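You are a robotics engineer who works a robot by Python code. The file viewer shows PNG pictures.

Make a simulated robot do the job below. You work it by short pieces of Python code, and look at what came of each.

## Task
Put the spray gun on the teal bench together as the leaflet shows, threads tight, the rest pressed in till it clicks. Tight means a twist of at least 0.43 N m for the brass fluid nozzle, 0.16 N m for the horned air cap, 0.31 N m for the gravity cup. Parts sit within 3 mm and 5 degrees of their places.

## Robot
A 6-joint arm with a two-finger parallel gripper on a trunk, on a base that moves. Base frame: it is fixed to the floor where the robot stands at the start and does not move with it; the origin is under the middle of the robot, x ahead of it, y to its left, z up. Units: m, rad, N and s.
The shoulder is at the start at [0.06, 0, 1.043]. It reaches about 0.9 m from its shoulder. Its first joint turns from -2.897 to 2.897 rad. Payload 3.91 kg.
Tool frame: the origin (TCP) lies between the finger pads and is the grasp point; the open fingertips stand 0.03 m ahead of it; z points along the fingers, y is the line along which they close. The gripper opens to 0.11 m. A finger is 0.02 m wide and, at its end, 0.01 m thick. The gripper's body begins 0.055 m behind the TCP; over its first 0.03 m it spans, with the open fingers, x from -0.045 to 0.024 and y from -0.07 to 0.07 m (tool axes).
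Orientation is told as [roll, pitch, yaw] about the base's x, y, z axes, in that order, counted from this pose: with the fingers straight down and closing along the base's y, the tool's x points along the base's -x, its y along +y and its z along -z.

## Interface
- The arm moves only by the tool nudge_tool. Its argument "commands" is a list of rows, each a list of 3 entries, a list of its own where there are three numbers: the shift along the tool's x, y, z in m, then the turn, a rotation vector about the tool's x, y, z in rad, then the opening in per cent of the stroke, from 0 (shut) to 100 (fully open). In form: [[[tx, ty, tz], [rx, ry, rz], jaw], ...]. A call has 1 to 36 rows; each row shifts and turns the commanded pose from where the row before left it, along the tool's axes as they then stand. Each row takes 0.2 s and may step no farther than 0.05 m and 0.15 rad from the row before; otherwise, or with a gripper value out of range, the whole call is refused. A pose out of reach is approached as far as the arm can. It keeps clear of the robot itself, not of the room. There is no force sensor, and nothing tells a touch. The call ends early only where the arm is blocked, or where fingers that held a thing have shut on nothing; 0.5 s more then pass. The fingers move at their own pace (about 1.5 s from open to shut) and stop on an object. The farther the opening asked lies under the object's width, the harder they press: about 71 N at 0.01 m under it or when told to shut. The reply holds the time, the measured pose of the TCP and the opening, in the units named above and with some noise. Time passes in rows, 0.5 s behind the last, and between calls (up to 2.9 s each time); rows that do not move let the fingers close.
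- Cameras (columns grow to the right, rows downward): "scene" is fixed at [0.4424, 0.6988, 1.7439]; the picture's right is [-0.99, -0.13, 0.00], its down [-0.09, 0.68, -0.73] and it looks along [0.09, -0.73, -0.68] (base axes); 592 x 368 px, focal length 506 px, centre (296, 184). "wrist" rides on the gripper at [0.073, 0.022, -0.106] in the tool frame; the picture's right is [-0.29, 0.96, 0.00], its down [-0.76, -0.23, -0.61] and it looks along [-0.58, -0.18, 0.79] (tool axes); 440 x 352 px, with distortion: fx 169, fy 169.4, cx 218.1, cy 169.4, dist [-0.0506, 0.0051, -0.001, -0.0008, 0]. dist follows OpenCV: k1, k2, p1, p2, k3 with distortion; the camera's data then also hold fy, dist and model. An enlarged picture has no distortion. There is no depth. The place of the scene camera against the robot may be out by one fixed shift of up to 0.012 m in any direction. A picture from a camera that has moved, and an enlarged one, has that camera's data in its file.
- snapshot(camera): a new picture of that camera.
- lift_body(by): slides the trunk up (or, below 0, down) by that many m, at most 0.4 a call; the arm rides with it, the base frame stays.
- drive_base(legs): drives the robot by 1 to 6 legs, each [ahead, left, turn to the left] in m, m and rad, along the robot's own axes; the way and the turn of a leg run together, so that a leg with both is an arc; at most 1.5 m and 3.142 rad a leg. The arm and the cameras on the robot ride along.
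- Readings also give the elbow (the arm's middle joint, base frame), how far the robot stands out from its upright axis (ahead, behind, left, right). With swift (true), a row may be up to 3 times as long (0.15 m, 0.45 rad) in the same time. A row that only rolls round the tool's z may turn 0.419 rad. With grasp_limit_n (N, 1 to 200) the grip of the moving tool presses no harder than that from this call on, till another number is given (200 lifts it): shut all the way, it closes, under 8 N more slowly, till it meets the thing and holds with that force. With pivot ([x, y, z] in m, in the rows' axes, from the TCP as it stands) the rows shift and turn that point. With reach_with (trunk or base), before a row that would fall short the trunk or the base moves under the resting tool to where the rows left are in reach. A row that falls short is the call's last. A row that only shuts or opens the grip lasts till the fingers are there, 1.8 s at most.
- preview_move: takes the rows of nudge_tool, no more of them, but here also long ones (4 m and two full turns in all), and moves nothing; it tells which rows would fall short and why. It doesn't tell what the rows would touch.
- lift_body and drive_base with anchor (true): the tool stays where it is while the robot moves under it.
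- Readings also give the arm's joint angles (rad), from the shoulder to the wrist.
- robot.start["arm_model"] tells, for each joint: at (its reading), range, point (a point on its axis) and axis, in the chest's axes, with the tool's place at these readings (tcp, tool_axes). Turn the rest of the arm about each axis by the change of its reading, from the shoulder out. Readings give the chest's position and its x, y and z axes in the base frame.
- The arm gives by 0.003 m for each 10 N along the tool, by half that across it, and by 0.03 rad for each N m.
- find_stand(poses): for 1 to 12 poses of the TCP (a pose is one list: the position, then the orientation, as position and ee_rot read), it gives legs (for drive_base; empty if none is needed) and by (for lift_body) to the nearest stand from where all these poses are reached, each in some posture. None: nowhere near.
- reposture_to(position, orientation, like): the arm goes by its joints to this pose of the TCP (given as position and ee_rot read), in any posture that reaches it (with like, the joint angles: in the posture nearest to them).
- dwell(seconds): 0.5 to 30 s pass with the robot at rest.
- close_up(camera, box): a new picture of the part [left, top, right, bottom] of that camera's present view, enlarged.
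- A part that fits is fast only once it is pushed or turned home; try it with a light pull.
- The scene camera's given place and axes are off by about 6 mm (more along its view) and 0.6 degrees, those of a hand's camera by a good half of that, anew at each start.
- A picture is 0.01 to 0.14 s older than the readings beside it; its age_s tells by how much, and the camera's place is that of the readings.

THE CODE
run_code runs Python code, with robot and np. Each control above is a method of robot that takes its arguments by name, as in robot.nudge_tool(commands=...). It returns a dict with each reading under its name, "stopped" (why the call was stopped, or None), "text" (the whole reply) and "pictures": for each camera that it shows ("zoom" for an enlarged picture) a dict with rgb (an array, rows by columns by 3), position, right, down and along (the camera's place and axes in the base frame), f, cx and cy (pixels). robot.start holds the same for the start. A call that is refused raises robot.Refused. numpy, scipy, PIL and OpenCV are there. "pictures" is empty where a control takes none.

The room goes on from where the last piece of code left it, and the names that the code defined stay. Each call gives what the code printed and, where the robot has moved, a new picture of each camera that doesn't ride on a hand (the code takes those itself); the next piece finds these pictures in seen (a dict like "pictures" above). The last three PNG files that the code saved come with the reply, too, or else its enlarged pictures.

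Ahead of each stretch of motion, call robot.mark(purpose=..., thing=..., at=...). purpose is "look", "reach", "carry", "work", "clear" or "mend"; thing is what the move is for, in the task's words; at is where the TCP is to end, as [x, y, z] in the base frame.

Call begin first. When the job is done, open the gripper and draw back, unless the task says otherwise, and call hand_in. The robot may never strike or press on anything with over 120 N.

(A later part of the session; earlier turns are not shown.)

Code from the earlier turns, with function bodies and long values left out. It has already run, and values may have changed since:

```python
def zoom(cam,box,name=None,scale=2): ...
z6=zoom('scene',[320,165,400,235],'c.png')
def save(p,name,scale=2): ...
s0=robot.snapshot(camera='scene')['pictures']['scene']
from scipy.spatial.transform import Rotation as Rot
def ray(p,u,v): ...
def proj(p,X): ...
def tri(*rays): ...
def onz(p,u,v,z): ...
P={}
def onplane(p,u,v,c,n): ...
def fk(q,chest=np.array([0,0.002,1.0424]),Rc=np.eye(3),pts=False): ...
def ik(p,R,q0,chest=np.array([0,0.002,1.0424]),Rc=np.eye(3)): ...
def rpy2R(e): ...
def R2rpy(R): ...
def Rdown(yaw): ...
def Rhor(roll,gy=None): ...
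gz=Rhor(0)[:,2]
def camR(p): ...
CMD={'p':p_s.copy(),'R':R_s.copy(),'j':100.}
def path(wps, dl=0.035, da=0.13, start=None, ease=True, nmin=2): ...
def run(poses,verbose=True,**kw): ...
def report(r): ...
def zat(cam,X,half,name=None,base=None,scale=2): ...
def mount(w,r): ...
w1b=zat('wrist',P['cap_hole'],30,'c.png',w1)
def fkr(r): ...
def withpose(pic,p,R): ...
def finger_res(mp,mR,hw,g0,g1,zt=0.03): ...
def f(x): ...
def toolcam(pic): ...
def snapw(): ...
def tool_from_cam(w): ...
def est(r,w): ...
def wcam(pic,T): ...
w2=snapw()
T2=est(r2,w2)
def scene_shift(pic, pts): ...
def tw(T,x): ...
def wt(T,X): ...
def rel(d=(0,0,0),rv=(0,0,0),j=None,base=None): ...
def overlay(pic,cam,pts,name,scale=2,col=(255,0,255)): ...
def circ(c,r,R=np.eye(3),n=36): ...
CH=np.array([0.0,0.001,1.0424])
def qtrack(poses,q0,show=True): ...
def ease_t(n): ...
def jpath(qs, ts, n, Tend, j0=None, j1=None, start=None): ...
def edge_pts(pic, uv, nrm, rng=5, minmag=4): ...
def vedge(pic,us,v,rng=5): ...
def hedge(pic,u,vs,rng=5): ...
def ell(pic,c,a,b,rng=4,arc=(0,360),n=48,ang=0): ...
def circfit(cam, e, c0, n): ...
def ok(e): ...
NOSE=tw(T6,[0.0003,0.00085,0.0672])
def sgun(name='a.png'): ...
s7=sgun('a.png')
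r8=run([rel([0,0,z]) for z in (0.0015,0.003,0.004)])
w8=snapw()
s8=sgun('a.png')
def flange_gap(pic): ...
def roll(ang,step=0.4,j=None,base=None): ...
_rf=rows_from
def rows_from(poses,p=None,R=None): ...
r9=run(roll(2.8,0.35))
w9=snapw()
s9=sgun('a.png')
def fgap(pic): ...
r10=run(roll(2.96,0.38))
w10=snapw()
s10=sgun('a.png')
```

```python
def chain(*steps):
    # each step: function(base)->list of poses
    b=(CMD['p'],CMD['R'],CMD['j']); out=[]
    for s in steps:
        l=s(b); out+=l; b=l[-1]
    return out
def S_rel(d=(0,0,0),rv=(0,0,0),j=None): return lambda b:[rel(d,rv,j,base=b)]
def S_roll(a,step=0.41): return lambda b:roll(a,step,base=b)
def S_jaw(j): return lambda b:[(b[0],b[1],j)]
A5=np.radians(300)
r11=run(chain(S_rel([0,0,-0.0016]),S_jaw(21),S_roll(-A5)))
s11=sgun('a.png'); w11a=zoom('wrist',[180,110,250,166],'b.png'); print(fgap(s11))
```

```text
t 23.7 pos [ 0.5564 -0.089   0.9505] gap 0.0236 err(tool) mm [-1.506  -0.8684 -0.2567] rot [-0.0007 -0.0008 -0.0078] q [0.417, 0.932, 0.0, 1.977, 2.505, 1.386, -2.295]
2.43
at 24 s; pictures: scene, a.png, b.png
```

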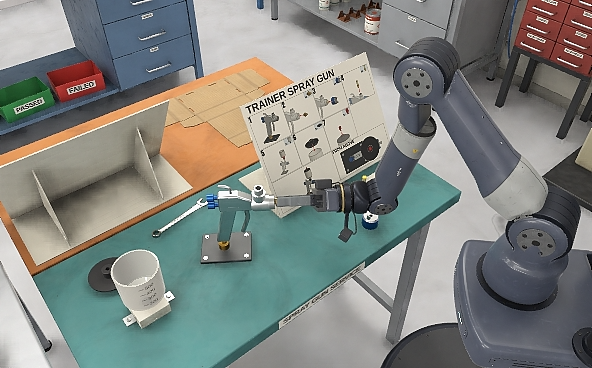

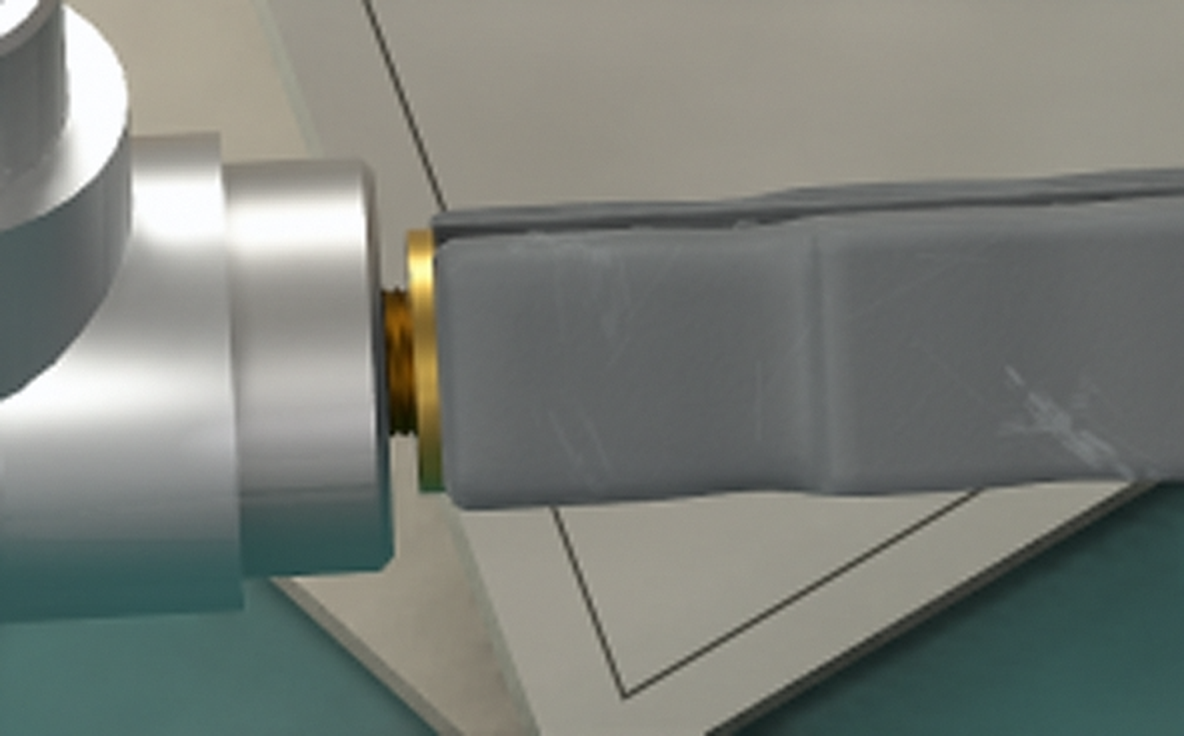

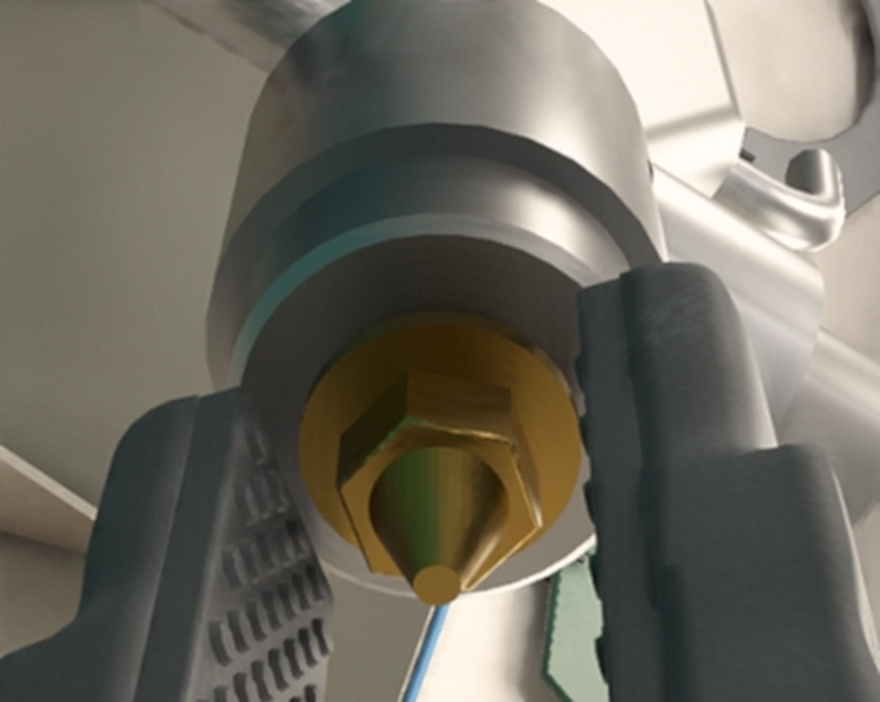

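```python
r12=run(chain(S_rel([0,-0.0005,-0.0007]),S_jaw(0)))
if r12['finger_gap']<0.0135:
    r12=run(chain(S_rel([0,0,0.0007],[0,0,0.14]),S_roll(A5-0.14)))
s12=sgun('a.png'); w12a=zoom('wrist',[180,110,250,166],'b.png'); print(fgap(s12)); T12=est(r12,snapw())
```

```text
t 24.3 pos [ 0.5555 -0.0889  0.9507] gap 0.0115 err(tool) mm [-1.4736 -0.0232 -0.4168] rot [-0.0004 -0.0002 -0.0048] q [0.419, 0.932, 0.0, 1.977, 2.505, 1.388, -2.295]
t 27.6 pos [ 0.5563 -0.0888  0.9499] gap 0.0115 err(tool) mm [ 0.0629 -1.0888 -0.3151] rot [-0.0002  0.0034 -0.0022] q [0.415, 0.93, 0.0, 1.979, 2.513, 1.382, 2.944]
1.59
   read [-0.0946 -1.0923  0.2943] [-0.0002  0.0034 -0.0022]
   fk [ 0.2247 -2.1553  0.1696] [ 0.0037  0.0041 -0.0011]
   cam [-1.3929 -0.746  -0.2233] [ 0.0034  0.0041 -0.0018]
at 28 s; pictures: scene, a.png, b.png
```

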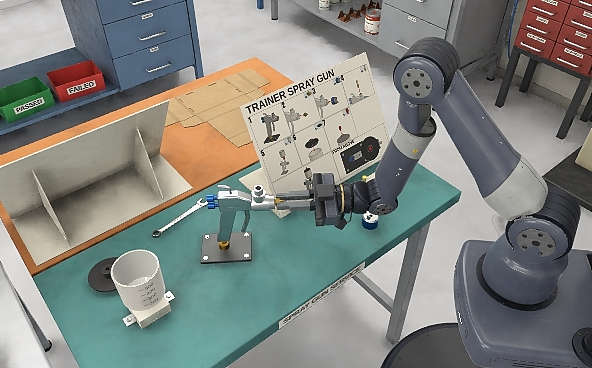

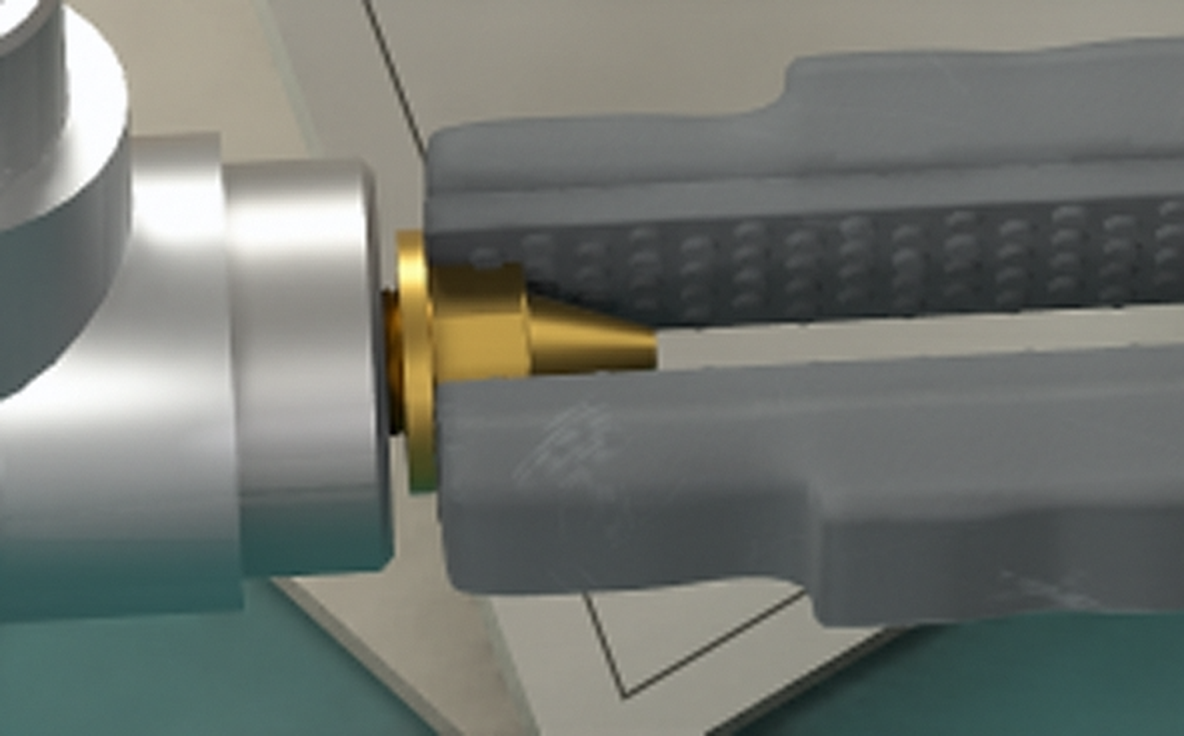

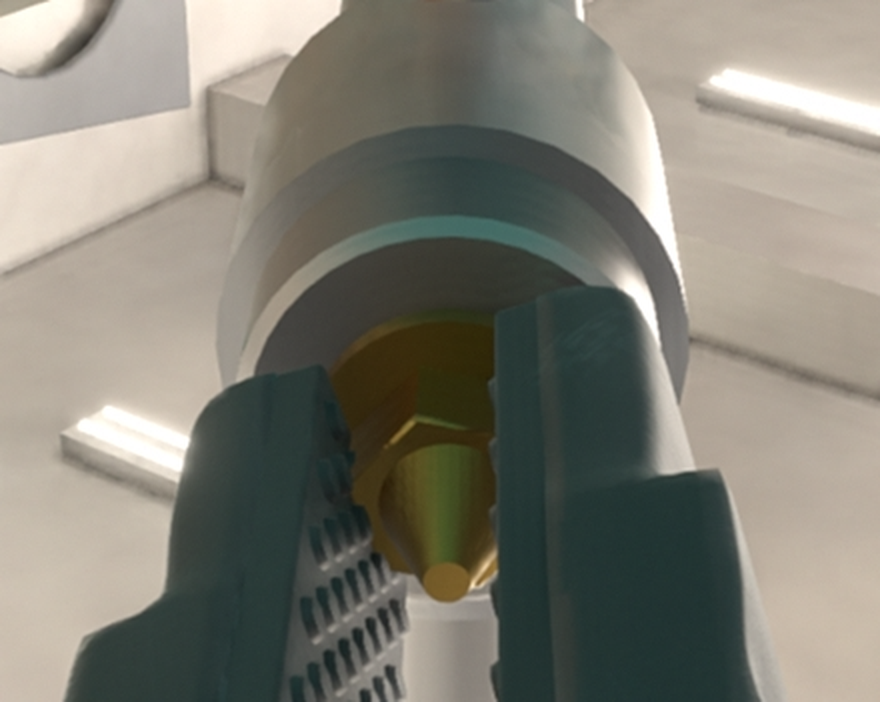

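```python
r13=run(chain(S_jaw(21),S_roll(-A5)))
r13=run(chain(S_jaw(0)))
w13p=zoom('wrist',[180,110,250,166],'c.png')
if r13['finger_gap']<0.0135:
    r13=run(chain(S_rel([0,0,0.0007],[0,0,0.14]),S_roll(A5-0.14)))
s13=sgun('a.png'); w13a=zoom('wrist',[180,110,250,166],'b.png'); print(fgap(s13)); T13=est(r13,snapw())
```

```text
t 31.0 pos [ 0.5561 -0.0891  0.9503] gap 0.0234 err(tool) mm [-1.3796 -0.5268 -0.5713] rot [ 0.0066  0.0024 -0.0038] q [0.417, 0.929, 0.0, 1.979, 2.506, 1.377, -2.292]
t 31.8 pos [ 0.5558 -0.0889  0.9501] gap 0.0115 err(tool) mm [-1.0605 -0.4636 -0.8245] rot [ 0.0066  0.0024 -0.0038] q [0.417, 0.929, 0.0, 1.979, 2.506, 1.379, -2.292]
t 35.1 pos [ 0.5567 -0.0888  0.9499] gap 0.0115 err(tool) mm [ 0.0903 -1.1657 -0.6236] rot [0.0003 0.0008 0.0018] q [0.417, 0.932, 0.0, 1.976, 2.508, 1.384, 2.95]
0.7
   read [-0.3798 -1.2353  0.2926] [0.0003 0.0008 0.0018]
   fk [-0.1036 -2.5523  0.1679] [0.0015 0.001  0.0033]
   cam [-0.9923 -0.3676  0.4239] [0.0004 0.0007 0.0014]
at 35 s; pictures: scene, c.png, a.png, b.png
```

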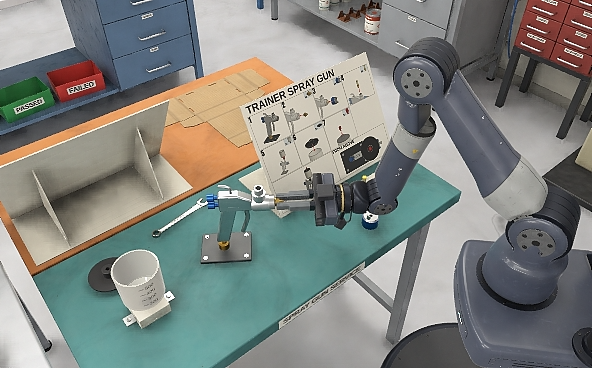

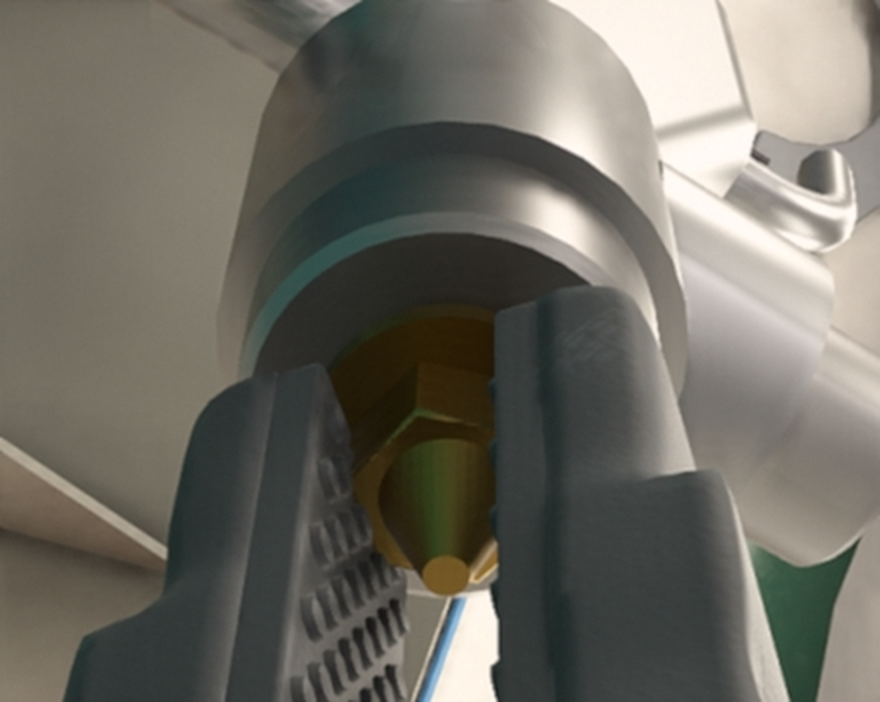

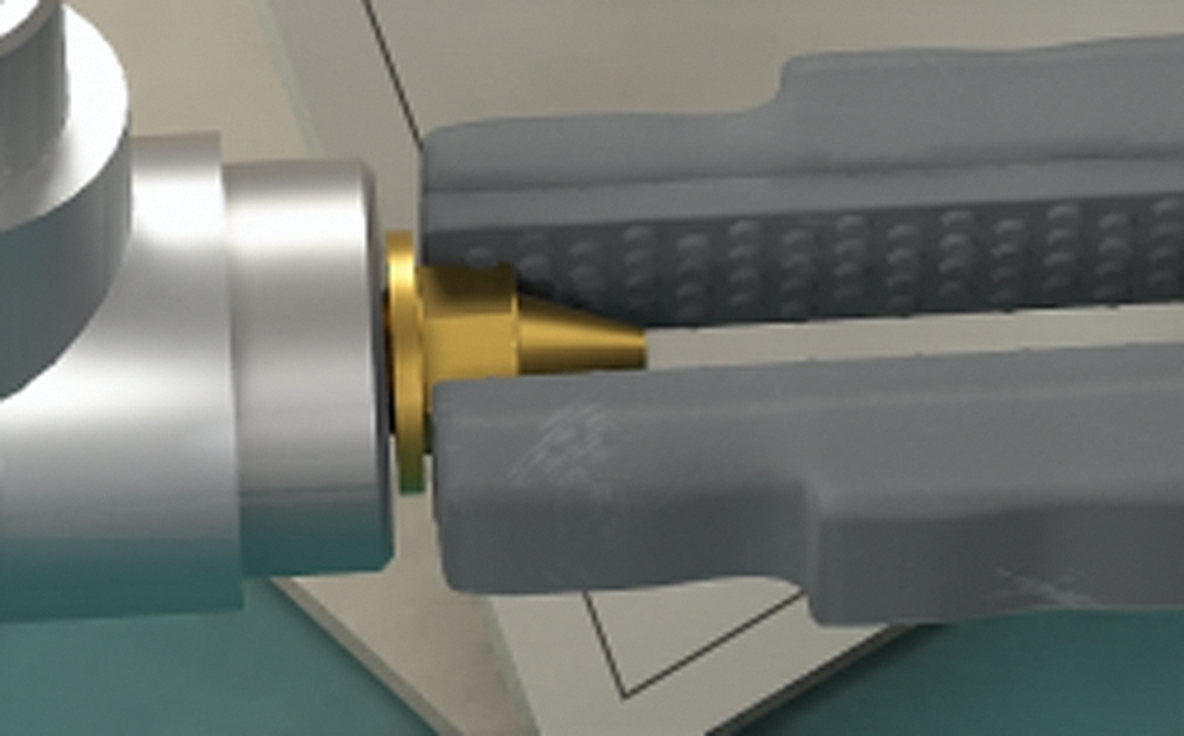

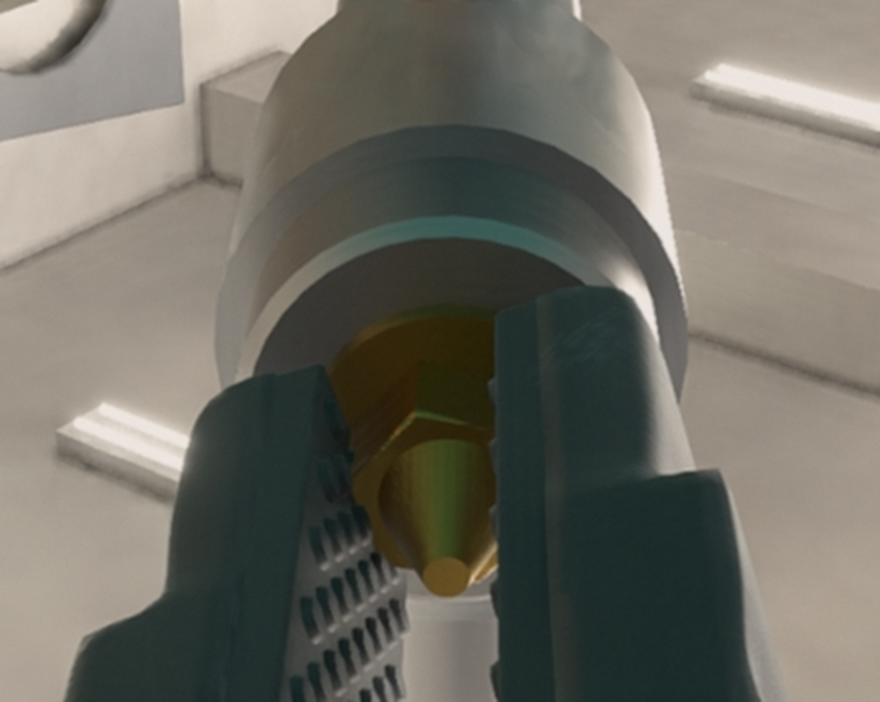

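```python
def lag(r):
    w=snapw(); a=[rpy2R(r['ee_rot']),fkr(r)[1],tool_from_cam(w)[1]]
    return -np.mean([Rot.from_matrix(CMD['R'].T@R).as_rotvec()[2] for R in a])
r=run(chain(S_jaw(21),S_roll(-A5+0.14),S_rel([0,0,0.0004],[0,0,-0.14]),S_jaw(0)))
if r['finger_gap']<0.0135:
    r=run(chain(S_rel([0,0,0.0006],[0,0,0.14]),S_roll(2.3)))
    tot=2.44; print(tot,lag(r),fgap(sgun(None)))
    while tot<5.0 and lag(r)<0.008 and r['finger_gap']<0.0117 and not r['stopped']:
        r=run(roll(0.2),verbose=False); tot+=0.2
        print(round(tot,2),round(lag(r),4),r['finger_gap'],r['joint angles'][6],fgap(sgun(None)))
s14=sgun('a.png'); w14a=zoom('wrist',[180,110,250,166],'b.png')
```

```text
t 39.4 pos [ 0.5566 -0.0891  0.9504] gap 0.0115 err(tool) mm [-1.5213 -0.539  -1.1816] rot [ 0.0006  0.0024 -0.0048] q [0.419, 0.93, 0.0, 1.974, 2.501, 1.381, -2.29]
t 41.3 pos [ 0.5575 -0.0879  0.9497] gap 0.0115 err(tool) mm [ 0.0976  0.4128 -0.657 ] rot [-0.0012 -0.0066 -0.0162] q [0.415, 0.93, 0.0, 1.976, 2.506, 1.377, 0.138]
2.44 0.015664214518032644 0.35
at 41 s; pictures: scene, a.png, b.png
```

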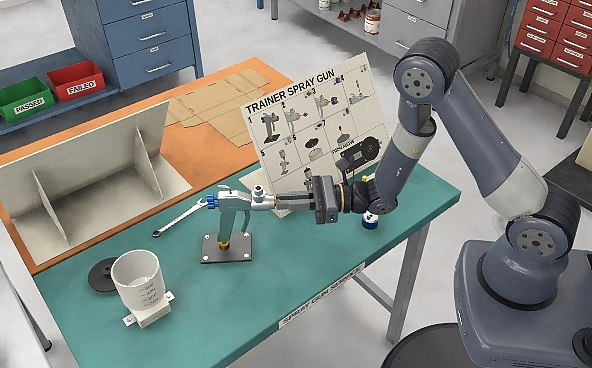

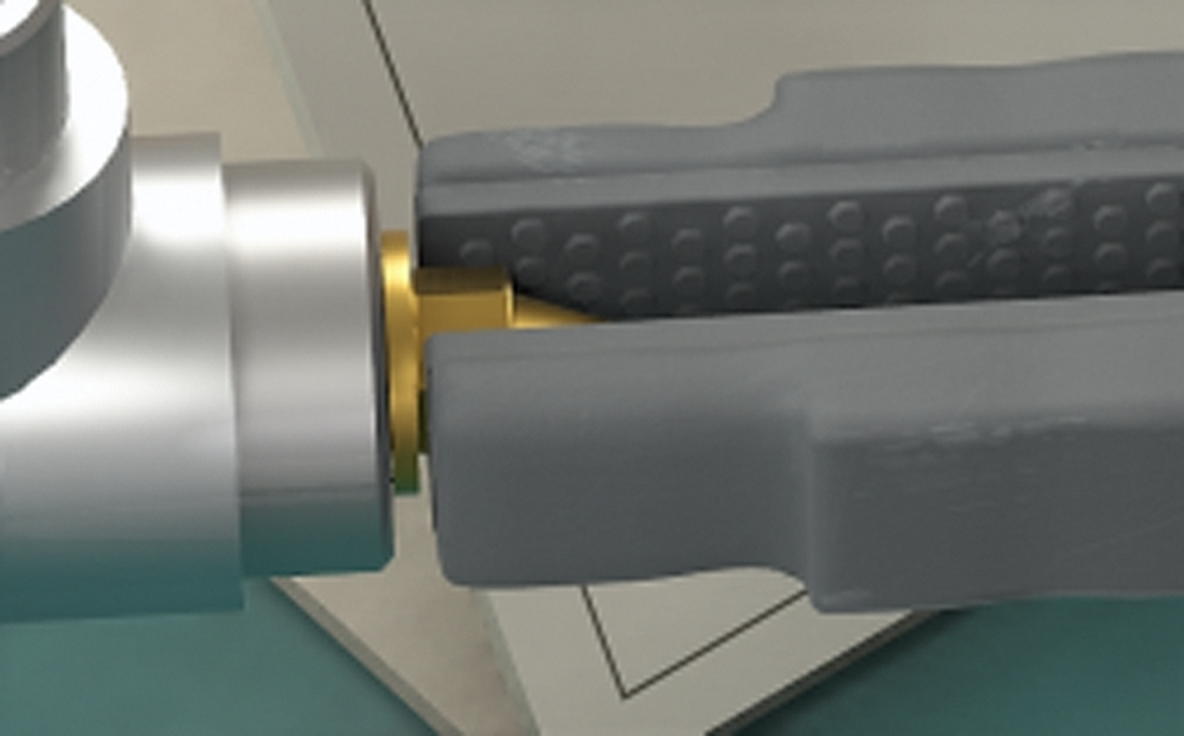

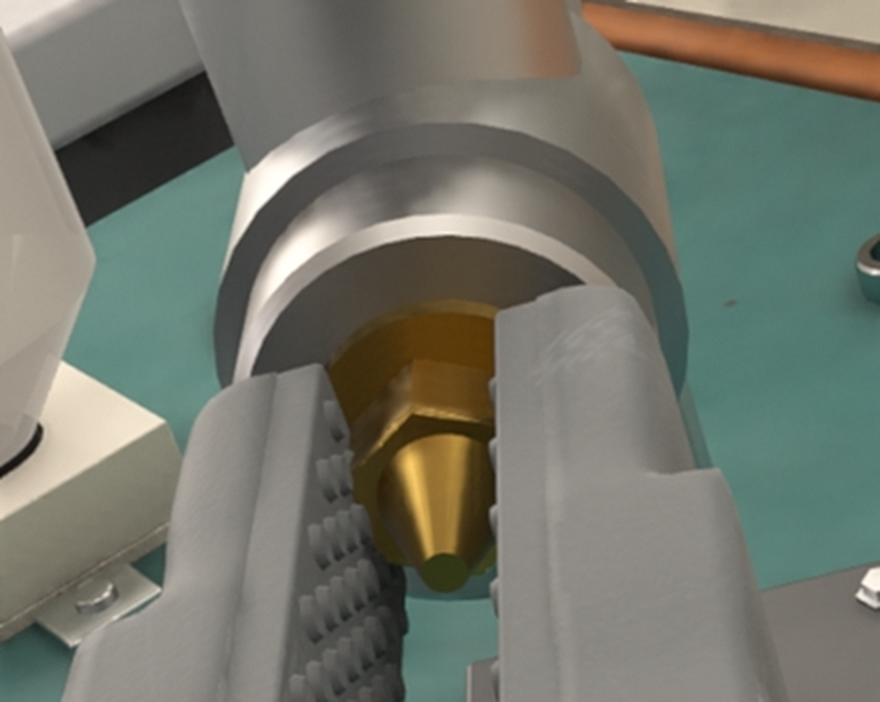

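```python
for i in range(4):
    r=run(roll(0.06),verbose=False); tot+=0.06; L=lag(r)
    print(round(tot,2),round(L,4),r['finger_gap'],r['joint angles'][6],fgap(sgun(None)))
    if L>0.026 or r['finger_gap']>0.0121 or r['stopped']: break
s15=sgun('a.png'); w15a=zoom('wrist',[180,110,250,166],'b.png')
```

```text
2.5 0.0229 0.0115 0.19 0.35
2.56 0.0233 0.0116 0.248 0.35
2.62 0.0189 0.0111 0.314 0.33
2.68 0.0254 0.0111 0.365 0.34
at 43 s; pictures: scene, a.png, b.png
```

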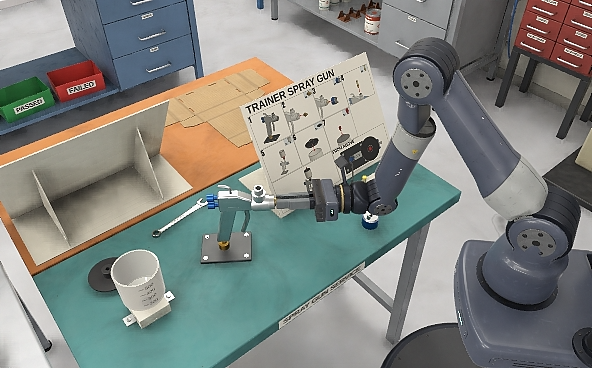

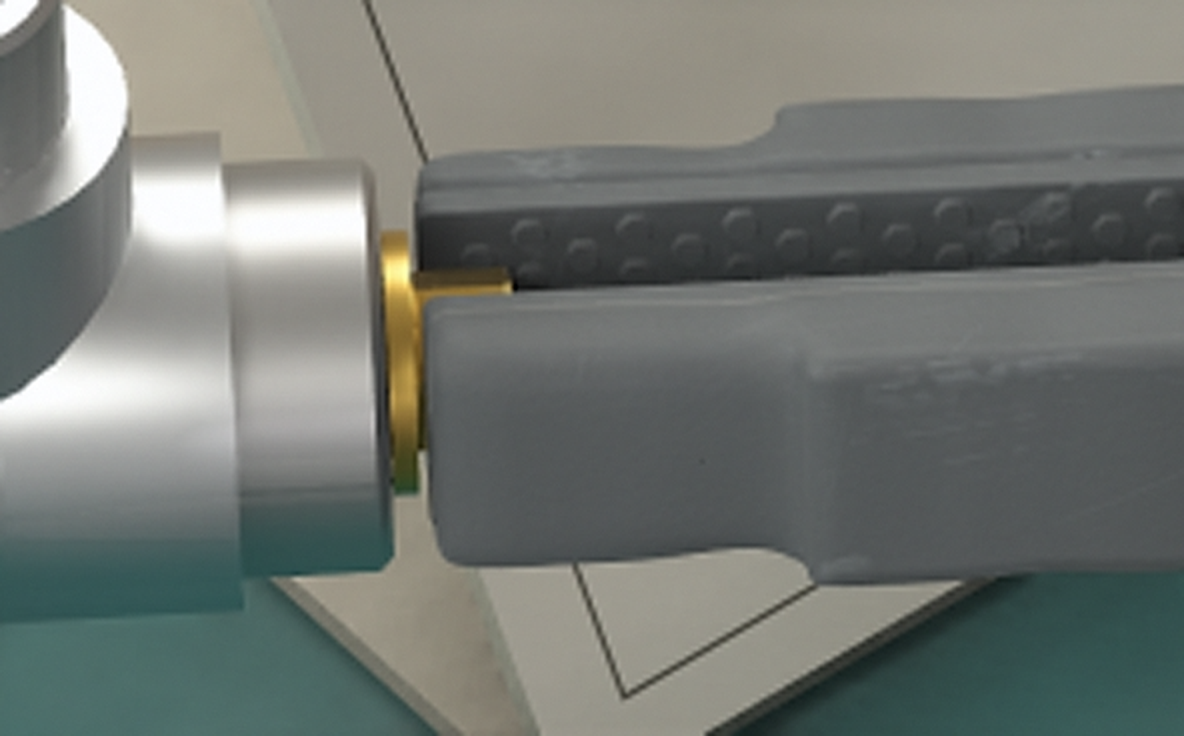

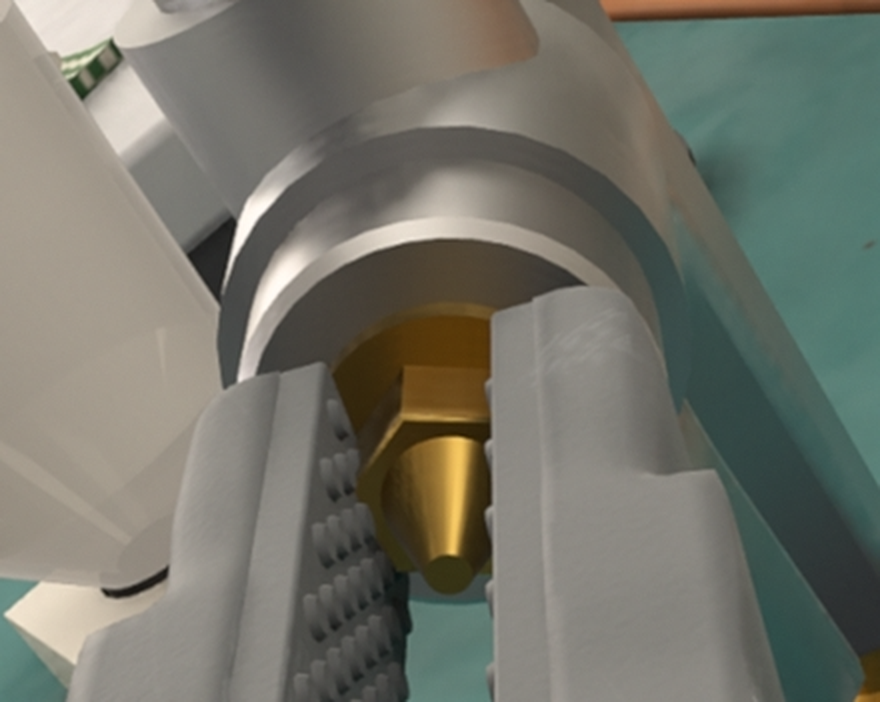

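```python
robot.mark(purpose='clear',thing='brass fluid nozzle',at=(NOSE-0.065*gz).tolist())
wpre=zoom('wrist',[20,10,420,170])
r16=run(chain(S_jaw(30))); print('lag after release',lag(r16))
w16=snapw(); T16=est(r16,w16)
w16a=zoom('wrist',[180,110,250,166],'b.png')
s16=zoom('scene',[268,195,288,208],'a.png')
W1b=wcam(w1b,(np.array([0.4093,-0.1828,1.0200]),rpy2R([0.004,0.004,0.665])))
zc=zat('scene',P['cap_hole'],18)
Xc,e=tri(ray(W1b,453/2,355/2),ray(wcam(w2,T2),624/2,247/2)); print(Xc,e)
Xc2,e=tri(ray(W1b,453/2,355/2),(z6['position']+[-0.002,-0.0004,0.0004],ray(z6,707/2,532/2)[1])); print(Xc2,e)
h1=onz(W1b,383/2,275/2,0.84);h2=onz(W1b,527/2,458/2,0.84); print(h1,h2,(h1+h2)/2,np.degrees(np.arctan2(*(h2-h1)[1::-1])))
e=ell(w1b,(453,343),149,174,3); print(circfit(W1b,e,[0,0,0.824],[0,0,1]))
e=ell(w1b,(453,349),130,150,3); print(circfit(W1b,e,[0,0,0.827],[0,0,1]))
Z6=withpose(z6,z6['position']+[-0.002,-0.0004,0.0004],camR(z6))
overlay(z6,Z6,np.r_[circ([Xc2[0],Xc2[1],0.80],0.0215),circ([Xc2[0],Xc2[1],0.824],0.0215),circ(Xc2,0.0185)],'c.png')
```

```text
t 43.8 pos [ 0.5571 -0.09    0.9503] gap 0.0329 err(tool) mm [ 1.2716  2.1371 -1.4763] rot [ 0.0027 -0.0046 -0.0032] q [0.417, 0.93, 0.0, 1.972, 2.503, 1.377, 0.393]
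lag after release 0.002690798084095417
   read [-0.9587 -2.6397  0.6903] [ 0.0027 -0.0046 -0.0032]
   fk [ 0.035  -2.6367  0.6769] [ 0.0013 -0.0036 -0.0021]
   cam [-0.7625 -1.7587 -0.1412] [ 0.0005 -0.005  -0.0028]
[ 0.3662 -0.1833  0.8261] [np.float64(0.00022333898728919444), np.float64(0.00022333898728918005)]
[ 0.3661 -0.1837  0.8295] [np.float64(0.0004234297962678036), np.float64(0.00042342979626773704)]
[ 0.3596 -0.1965  0.84  ] [ 0.3723 -0.1704  0.84  ] [ 0.366  -0.1834  0.84  ] 64.06882208189971
(array([ 0.366 , -0.1839,  0.824 ]), np.float64(0.020803523679031478), np.float64(0.00016828815550194026))
(array([ 0.366 , -0.1833,  0.827 ]), np.float64(0.01801999684425393), np.float64(1.946086735578681e-05))
at 44 s; pictures: scene, b.png, a.png, c.png
```

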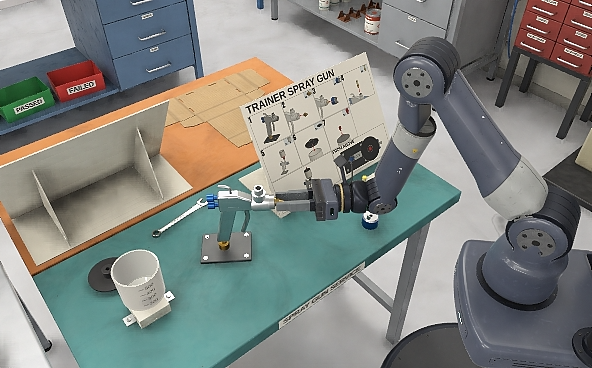

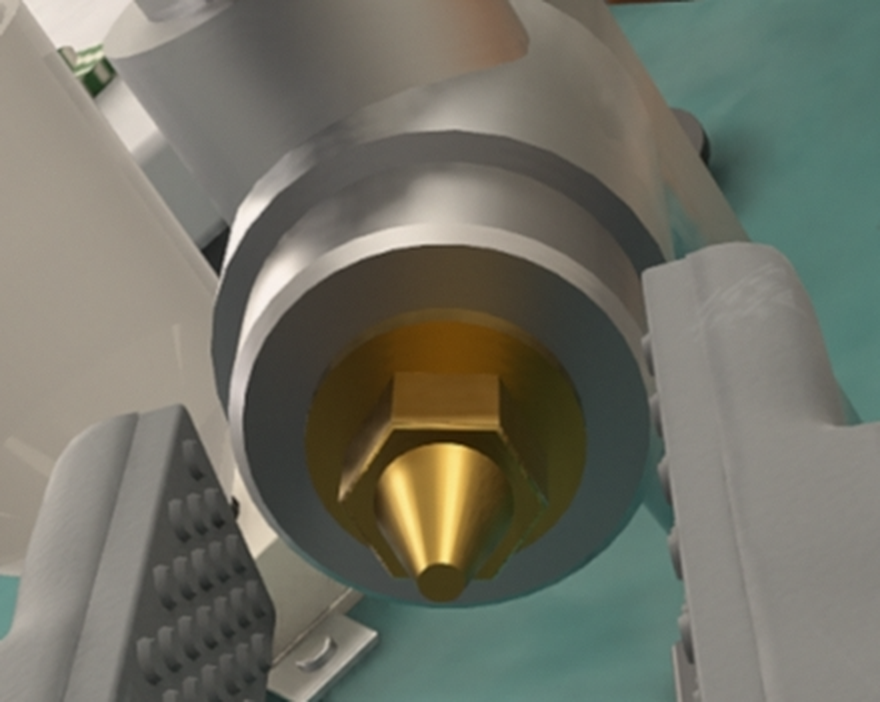

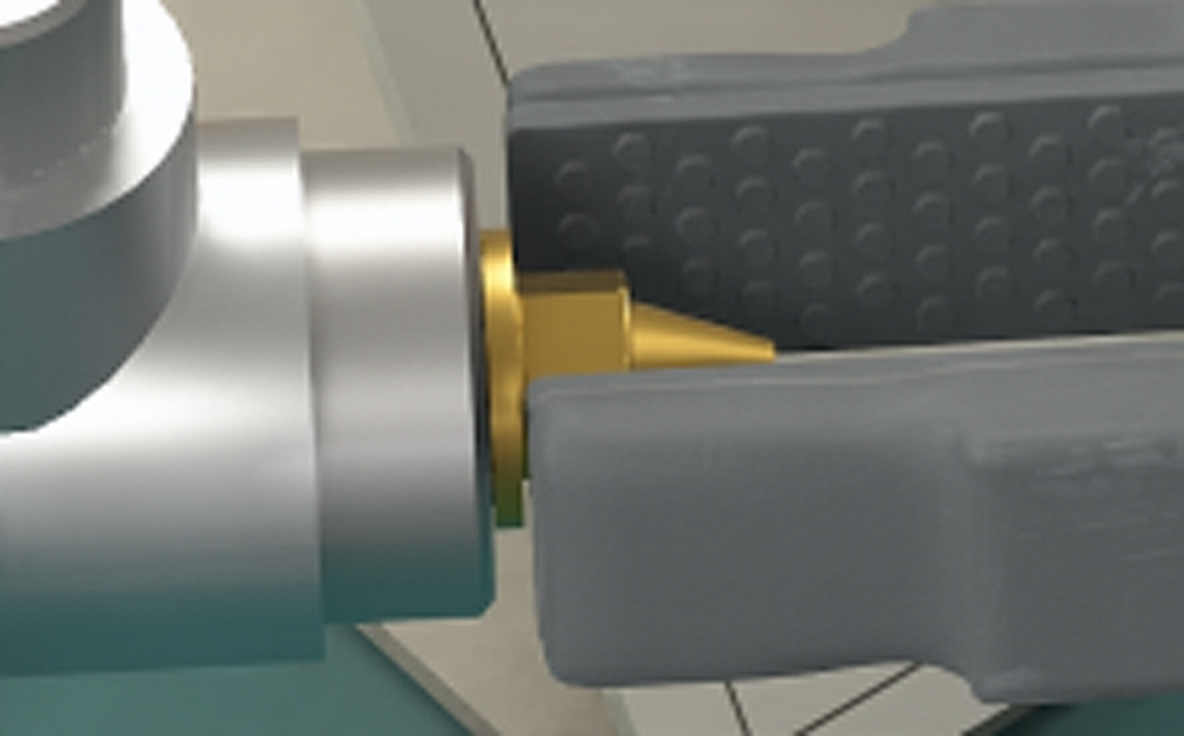

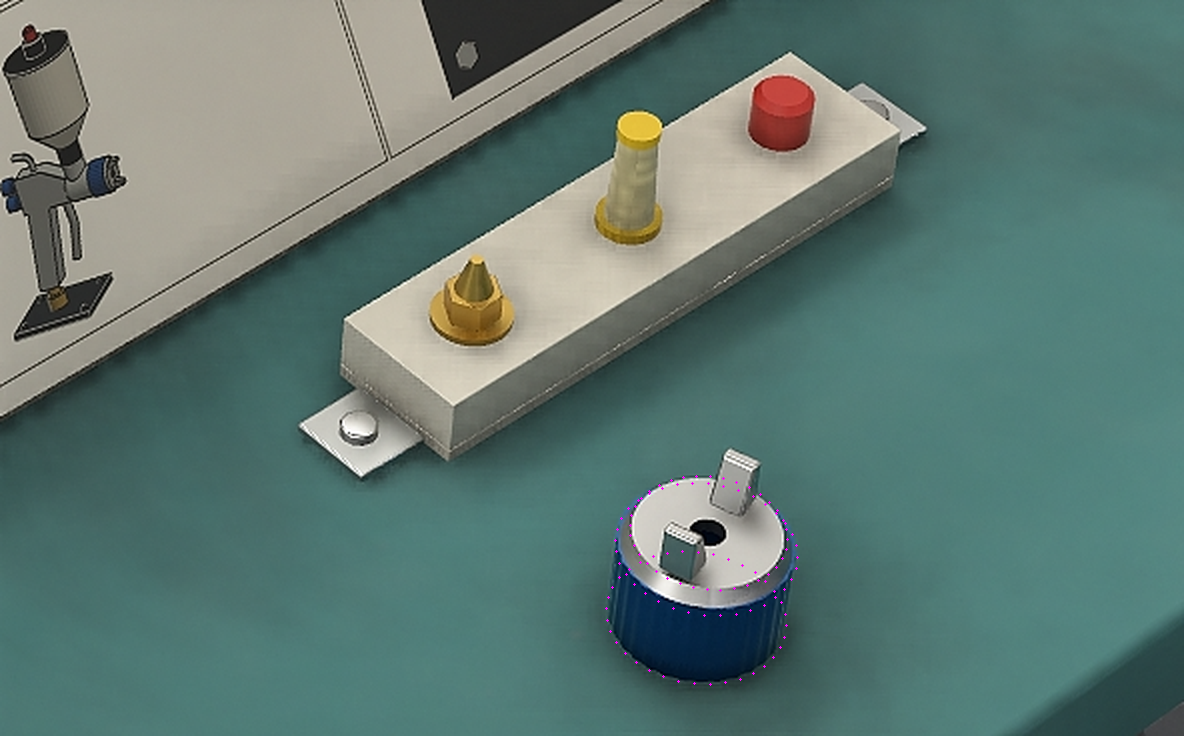

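```python
CAP=np.array([0.366,-0.1835,0.8005]); YC=np.radians(64-180)
OFF=np.array([0.0005,0.0016,-0.0005])   # commanded minus actual
qa=np.array(r16['joint angles'])
Tb=rel([0,0,-0.035]); q1,_=ik(Tb[0],Tb[1],qa,CH)
Th=(CAP+[0,0,0.085]+OFF,Rdown(YC)); qb,e=ik(Th[0],Th[1],[0.55,0.57,0,1.89,0,0.68,1.48],CH); print(qb)
qm=(q1+qb)/2; qm[0]=0.56; qm[1]=0.55; qm[3]=2.03; qm[5]=0.65
pre=[rel([0,0,-0.008],j=34),rel([0,0,-0.022],j=38),rel([0,0,-0.035],j=42)]
pl=pre+jpath([q1,qm,qb],[0,0.5,1],None,Th,42,58,start=pre[-1])
Q=qtrack(pl,qa)
print(robot.preview_move(commands=rows_from(pl))['text'])
```

```text
[ 0.5364  0.5522  0.      1.8984 -0.001   0.6906  1.489 ]
[ 0.55  -0.089  0.95 ] [0.43 0.93 1.99 2.5  1.4  0.38] dq 0.02 e 0.0 cam [ 0.46 -0.15  1.01] wr [ 0.35 -0.13  0.95]
[ 0.537 -0.092  0.95 ] [0.45 0.93 2.03 2.48 1.42 0.37] dq 0.03 e 0.0 cam [ 0.44 -0.15  1.01] wr [ 0.34 -0.13  0.95]
[ 0.524 -0.095  0.95 ] [0.48 0.92 2.06 2.45 1.45 0.35] dq 0.03 e 0.0 cam [ 0.43 -0.16  1.01] wr [ 0.32 -0.14  0.95]
[ 0.523 -0.089  0.949] [0.48 0.91 2.06 2.41 1.41 0.38] dq 0.04 e 0.0 cam [ 0.43 -0.15  1.02] wr [ 0.32 -0.14  0.95]
[ 0.52  -0.079  0.947] [0.49 0.87 2.06 2.31 1.33 0.42] dq 0.1 e 0.0 cam [ 0.44 -0.15  1.02] wr [ 0.33 -0.14  0.97]
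[ 0.512 -0.068  0.942] [0.5  0.82 2.06 2.18 1.23 0.48] dq 0.13 e 0.0 cam [ 0.44 -0.14  1.02] wr [ 0.33 -0.15  0.98]
[ 0.502 -0.06   0.937] [0.51 0.77 2.06 2.04 1.12 0.54] dq 0.13 e 0.0 cam [ 0.45 -0.14  1.03] wr [ 0.33 -0.15  1.  ]
[ 0.491 -0.058  0.93 ] [0.52 0.73 2.05 1.91 1.02 0.61] dq 0.14 e 0.0 cam [ 0.45 -0.13  1.03] wr [ 0.33 -0.15  1.01]
[ 0.478 -0.061  0.924] [0.53 0.68 2.05 1.77 0.92 0.67] dq 0.14 e 0.0 cam [ 0.45 -0.13  1.03] wr [ 0.33 -0.16  1.02]
[ 0.465 -0.067  0.918] [0.54 0.64 2.05 1.62 0.83 0.74] dq 0.15 e 0.0 cam [ 0.45 -0.12  1.03] wr [ 0.33 -0.16  1.04]
[ 0.452 -0.078  0.913] [0.55 0.6  2.04 1.47 0.75 0.81] dq 0.15 e 0.0 cam [ 0.45 -0.12  1.04] wr [ 0.33 -0.16  1.05]
[ 0.44  -0.091  0.909] [0.56 0.56 2.03 1.3  0.68 0.89] dq 0.16 e 0.0 cam [ 0.44 -0.12  1.04] wr [ 0.33 -0.17  1.06]
[ 0.429 -0.104  0.906] [0.56 0.54 2.02 1.13 0.62 0.97] dq 0.18 e 0.0 cam [ 0.44 -0.12  1.03] wr [ 0.33 -0.17  1.07]
[ 0.419 -0.117  0.903] [0.56 0.52 2.01 0.93 0.59 1.06] dq 0.19 e 0.0 cam [ 0.44 -0.12  1.03] wr [ 0.33 -0.17  1.08]
[ 0.409 -0.129  0.899] [0.56 0.51 1.99 0.74 0.59 1.15] dq 0.2 e 0.0 cam [ 0.43 -0.12  1.03] wr [ 0.34 -0.17  1.09]
[ 0.398 -0.14   0.895] [0.56 0.52 1.97 0.54 0.6  1.24] dq 0.2 e 0.0 cam [ 0.43 -0.12  1.02] wr [ 0.35 -0.18  1.09]
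[ 0.387 -0.152  0.89 ] [0.55 0.53 1.94 0.35 0.62 1.33] dq 0.19 e 0.0 cam [ 0.43 -0.12  1.01] wr [ 0.35 -0.18  1.09]
[ 0.376 -0.166  0.887] [0.54 0.54 1.92 0.17 0.66 1.41] dq 0.18 e 0.0 cam [ 0.42 -0.12  1.  ] wr [ 0.36 -0.18  1.09]
[ 0.369 -0.177  0.885] [0.54 0.55 1.91 0.05 0.68 1.46] dq 0.12 e 0.0 cam [ 0.42 -0.13  0.99] wr [ 0.36 -0.18  1.09]
[ 0.367 -0.182  0.885] [ 0.54  0.55  1.9  -0.    0.69  1.49] dq 0.05 e 0.0 cam [ 0.42 -0.13  0.99] wr [ 0.37 -0.18  1.09]
every row is in reach
at 44 s; pictures: scene
```

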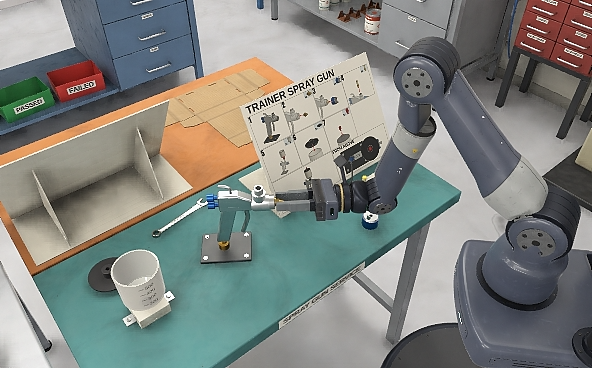

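```python
Th=(CAP+[0,0,0.09]+OFF,Rdown(YC)); qb,e=ik(Th[0],Th[1],qb,CH)
pl=pre+jpath([q1,qm,qb],[0,0.5,1],None,Th,42,56,start=pre[-1])
robot.mark(purpose='reach',thing='horned air cap',at=[0.366,-0.1835,0.838])
r17=run(pl)
w17=snapw(); T17=est(r17,w17)
w17a=zat('wrist',CAP+[0,0,0.025],38,'a.png',w17)
w17f=zat('wrist',P['filt_top'],29,None,w17)
s17=zat('scene',CAP+[0,0,0.035],24,'b.png')
s17n=zoom('scene',[268,195,288,208],'c.png')
```

```text
t 48.3 pos [ 0.3649 -0.1827  0.89  ] gap 0.0612 err(tool) mm [-1.4204 -1.0874 -0.    ] rot [-0.001  -0.005  -0.0056] q [0.539, 0.536, 0.0, 1.899, -0.007, 0.705, 1.487]
   read [-1.6 -0.8  0. ] [-0.001  -0.005  -0.0056]
   fk [-1.0002 -2.3028  0.555 ] [-0.0004 -0.0042 -0.0041]
   cam [-2.0197 -1.8998  1.1204] [-0.0021 -0.005  -0.0035]
at 48 s; pictures: scene, a.png, b.png, c.png
```

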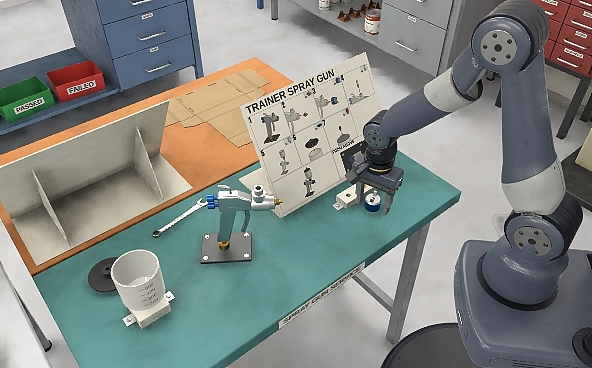

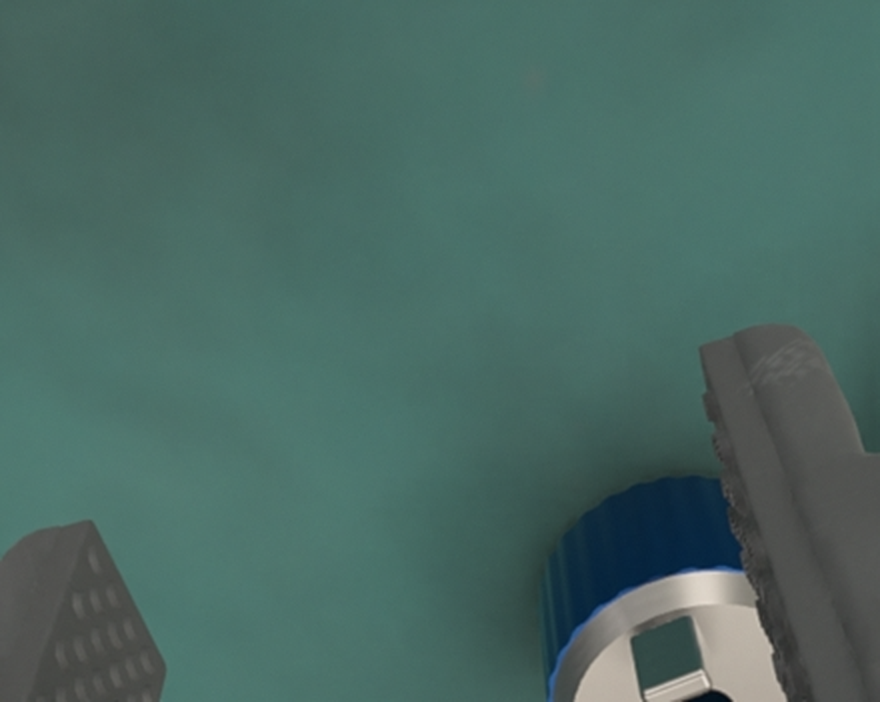

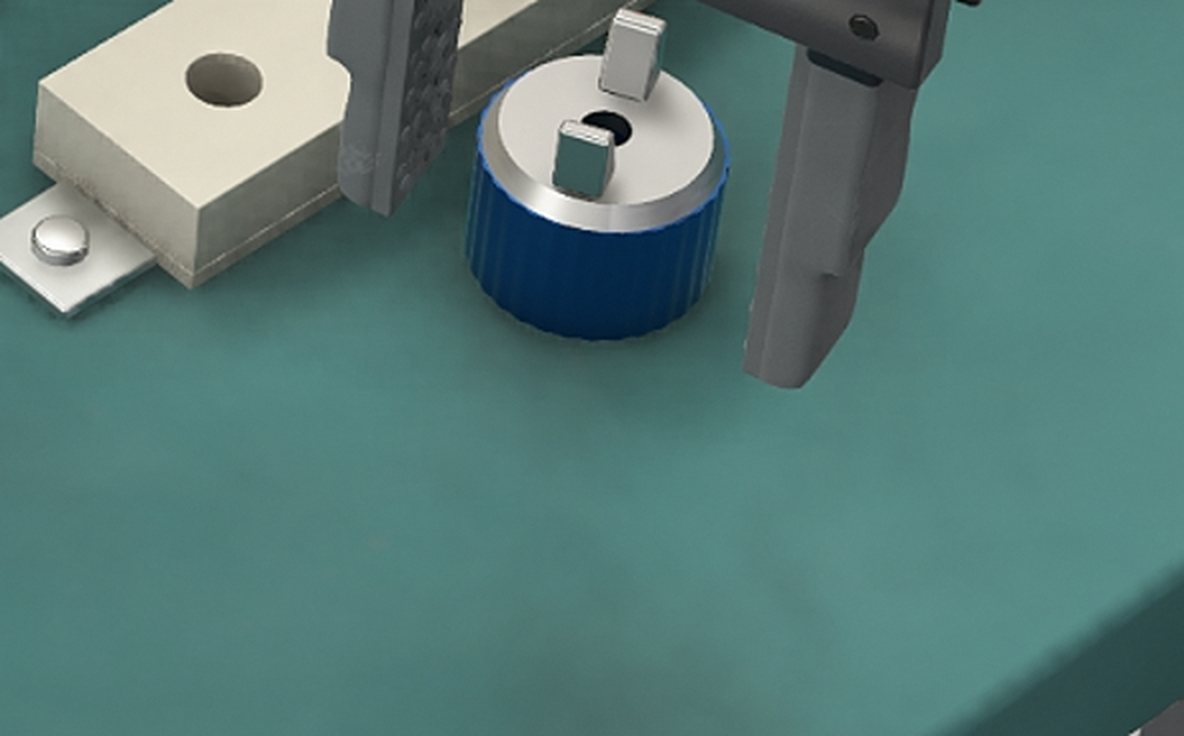

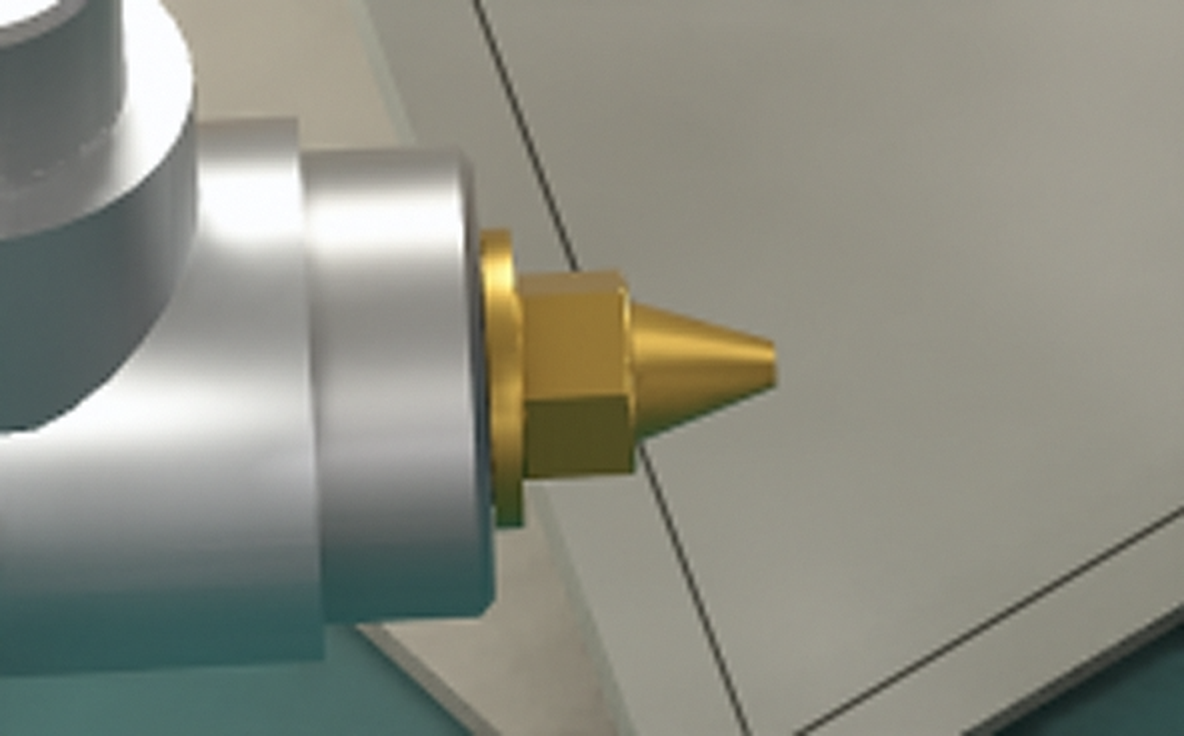

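```python
save(w17,'a.png')
w17b=zoom('wrist',[205,125,295,197],'b.png')
s17b=zoom('scene',[325,160,425,235],'c.png')
print(r17['text'])
for z in (0.8295,0.85,0.87): print(onz(s17,607/2,128/2,z))
print(proj(s0,CAP+[0,0,0.029]),proj(s17,CAP+[0,0,0.029])*2)
```

```text
t: 48.3
position: [0.3649, -0.1827, 0.89]
ee_rot: [0.001, -0.005, -2.019]
finger_gap: 0.0612
joint angles: [0.539, 0.536, 0.0, 1.899, -0.007, 0.705, 1.487]
elbow: [0.1977, -0.0808, 1.3708]
joints allow a turn about the tool's z of: [1.396, -4.363]
trunk travel left (down, up): [-0.483, 0.107]
robot x, y, heading: [-0.0051, -0.002, -0.001]
stands out: [0.442, 0.296, 0.296, 0.296]
chest position: [0.0006, -0.0002, 1.0425]
chest axes: [[1.0, 0.0, -0.0005], [0.0, 1.0, 0.0], [0.0005, 0.0, 1.0]]
[ 0.3633 -0.2452  0.8295]
[ 0.3651 -0.2241  0.85  ]
[ 0.3668 -0.2034  0.87  ]
[[371.9604 215.5846]] [[583.8162 392.3349]]
at 48 s; pictures: a.png, b.png, c.png
```

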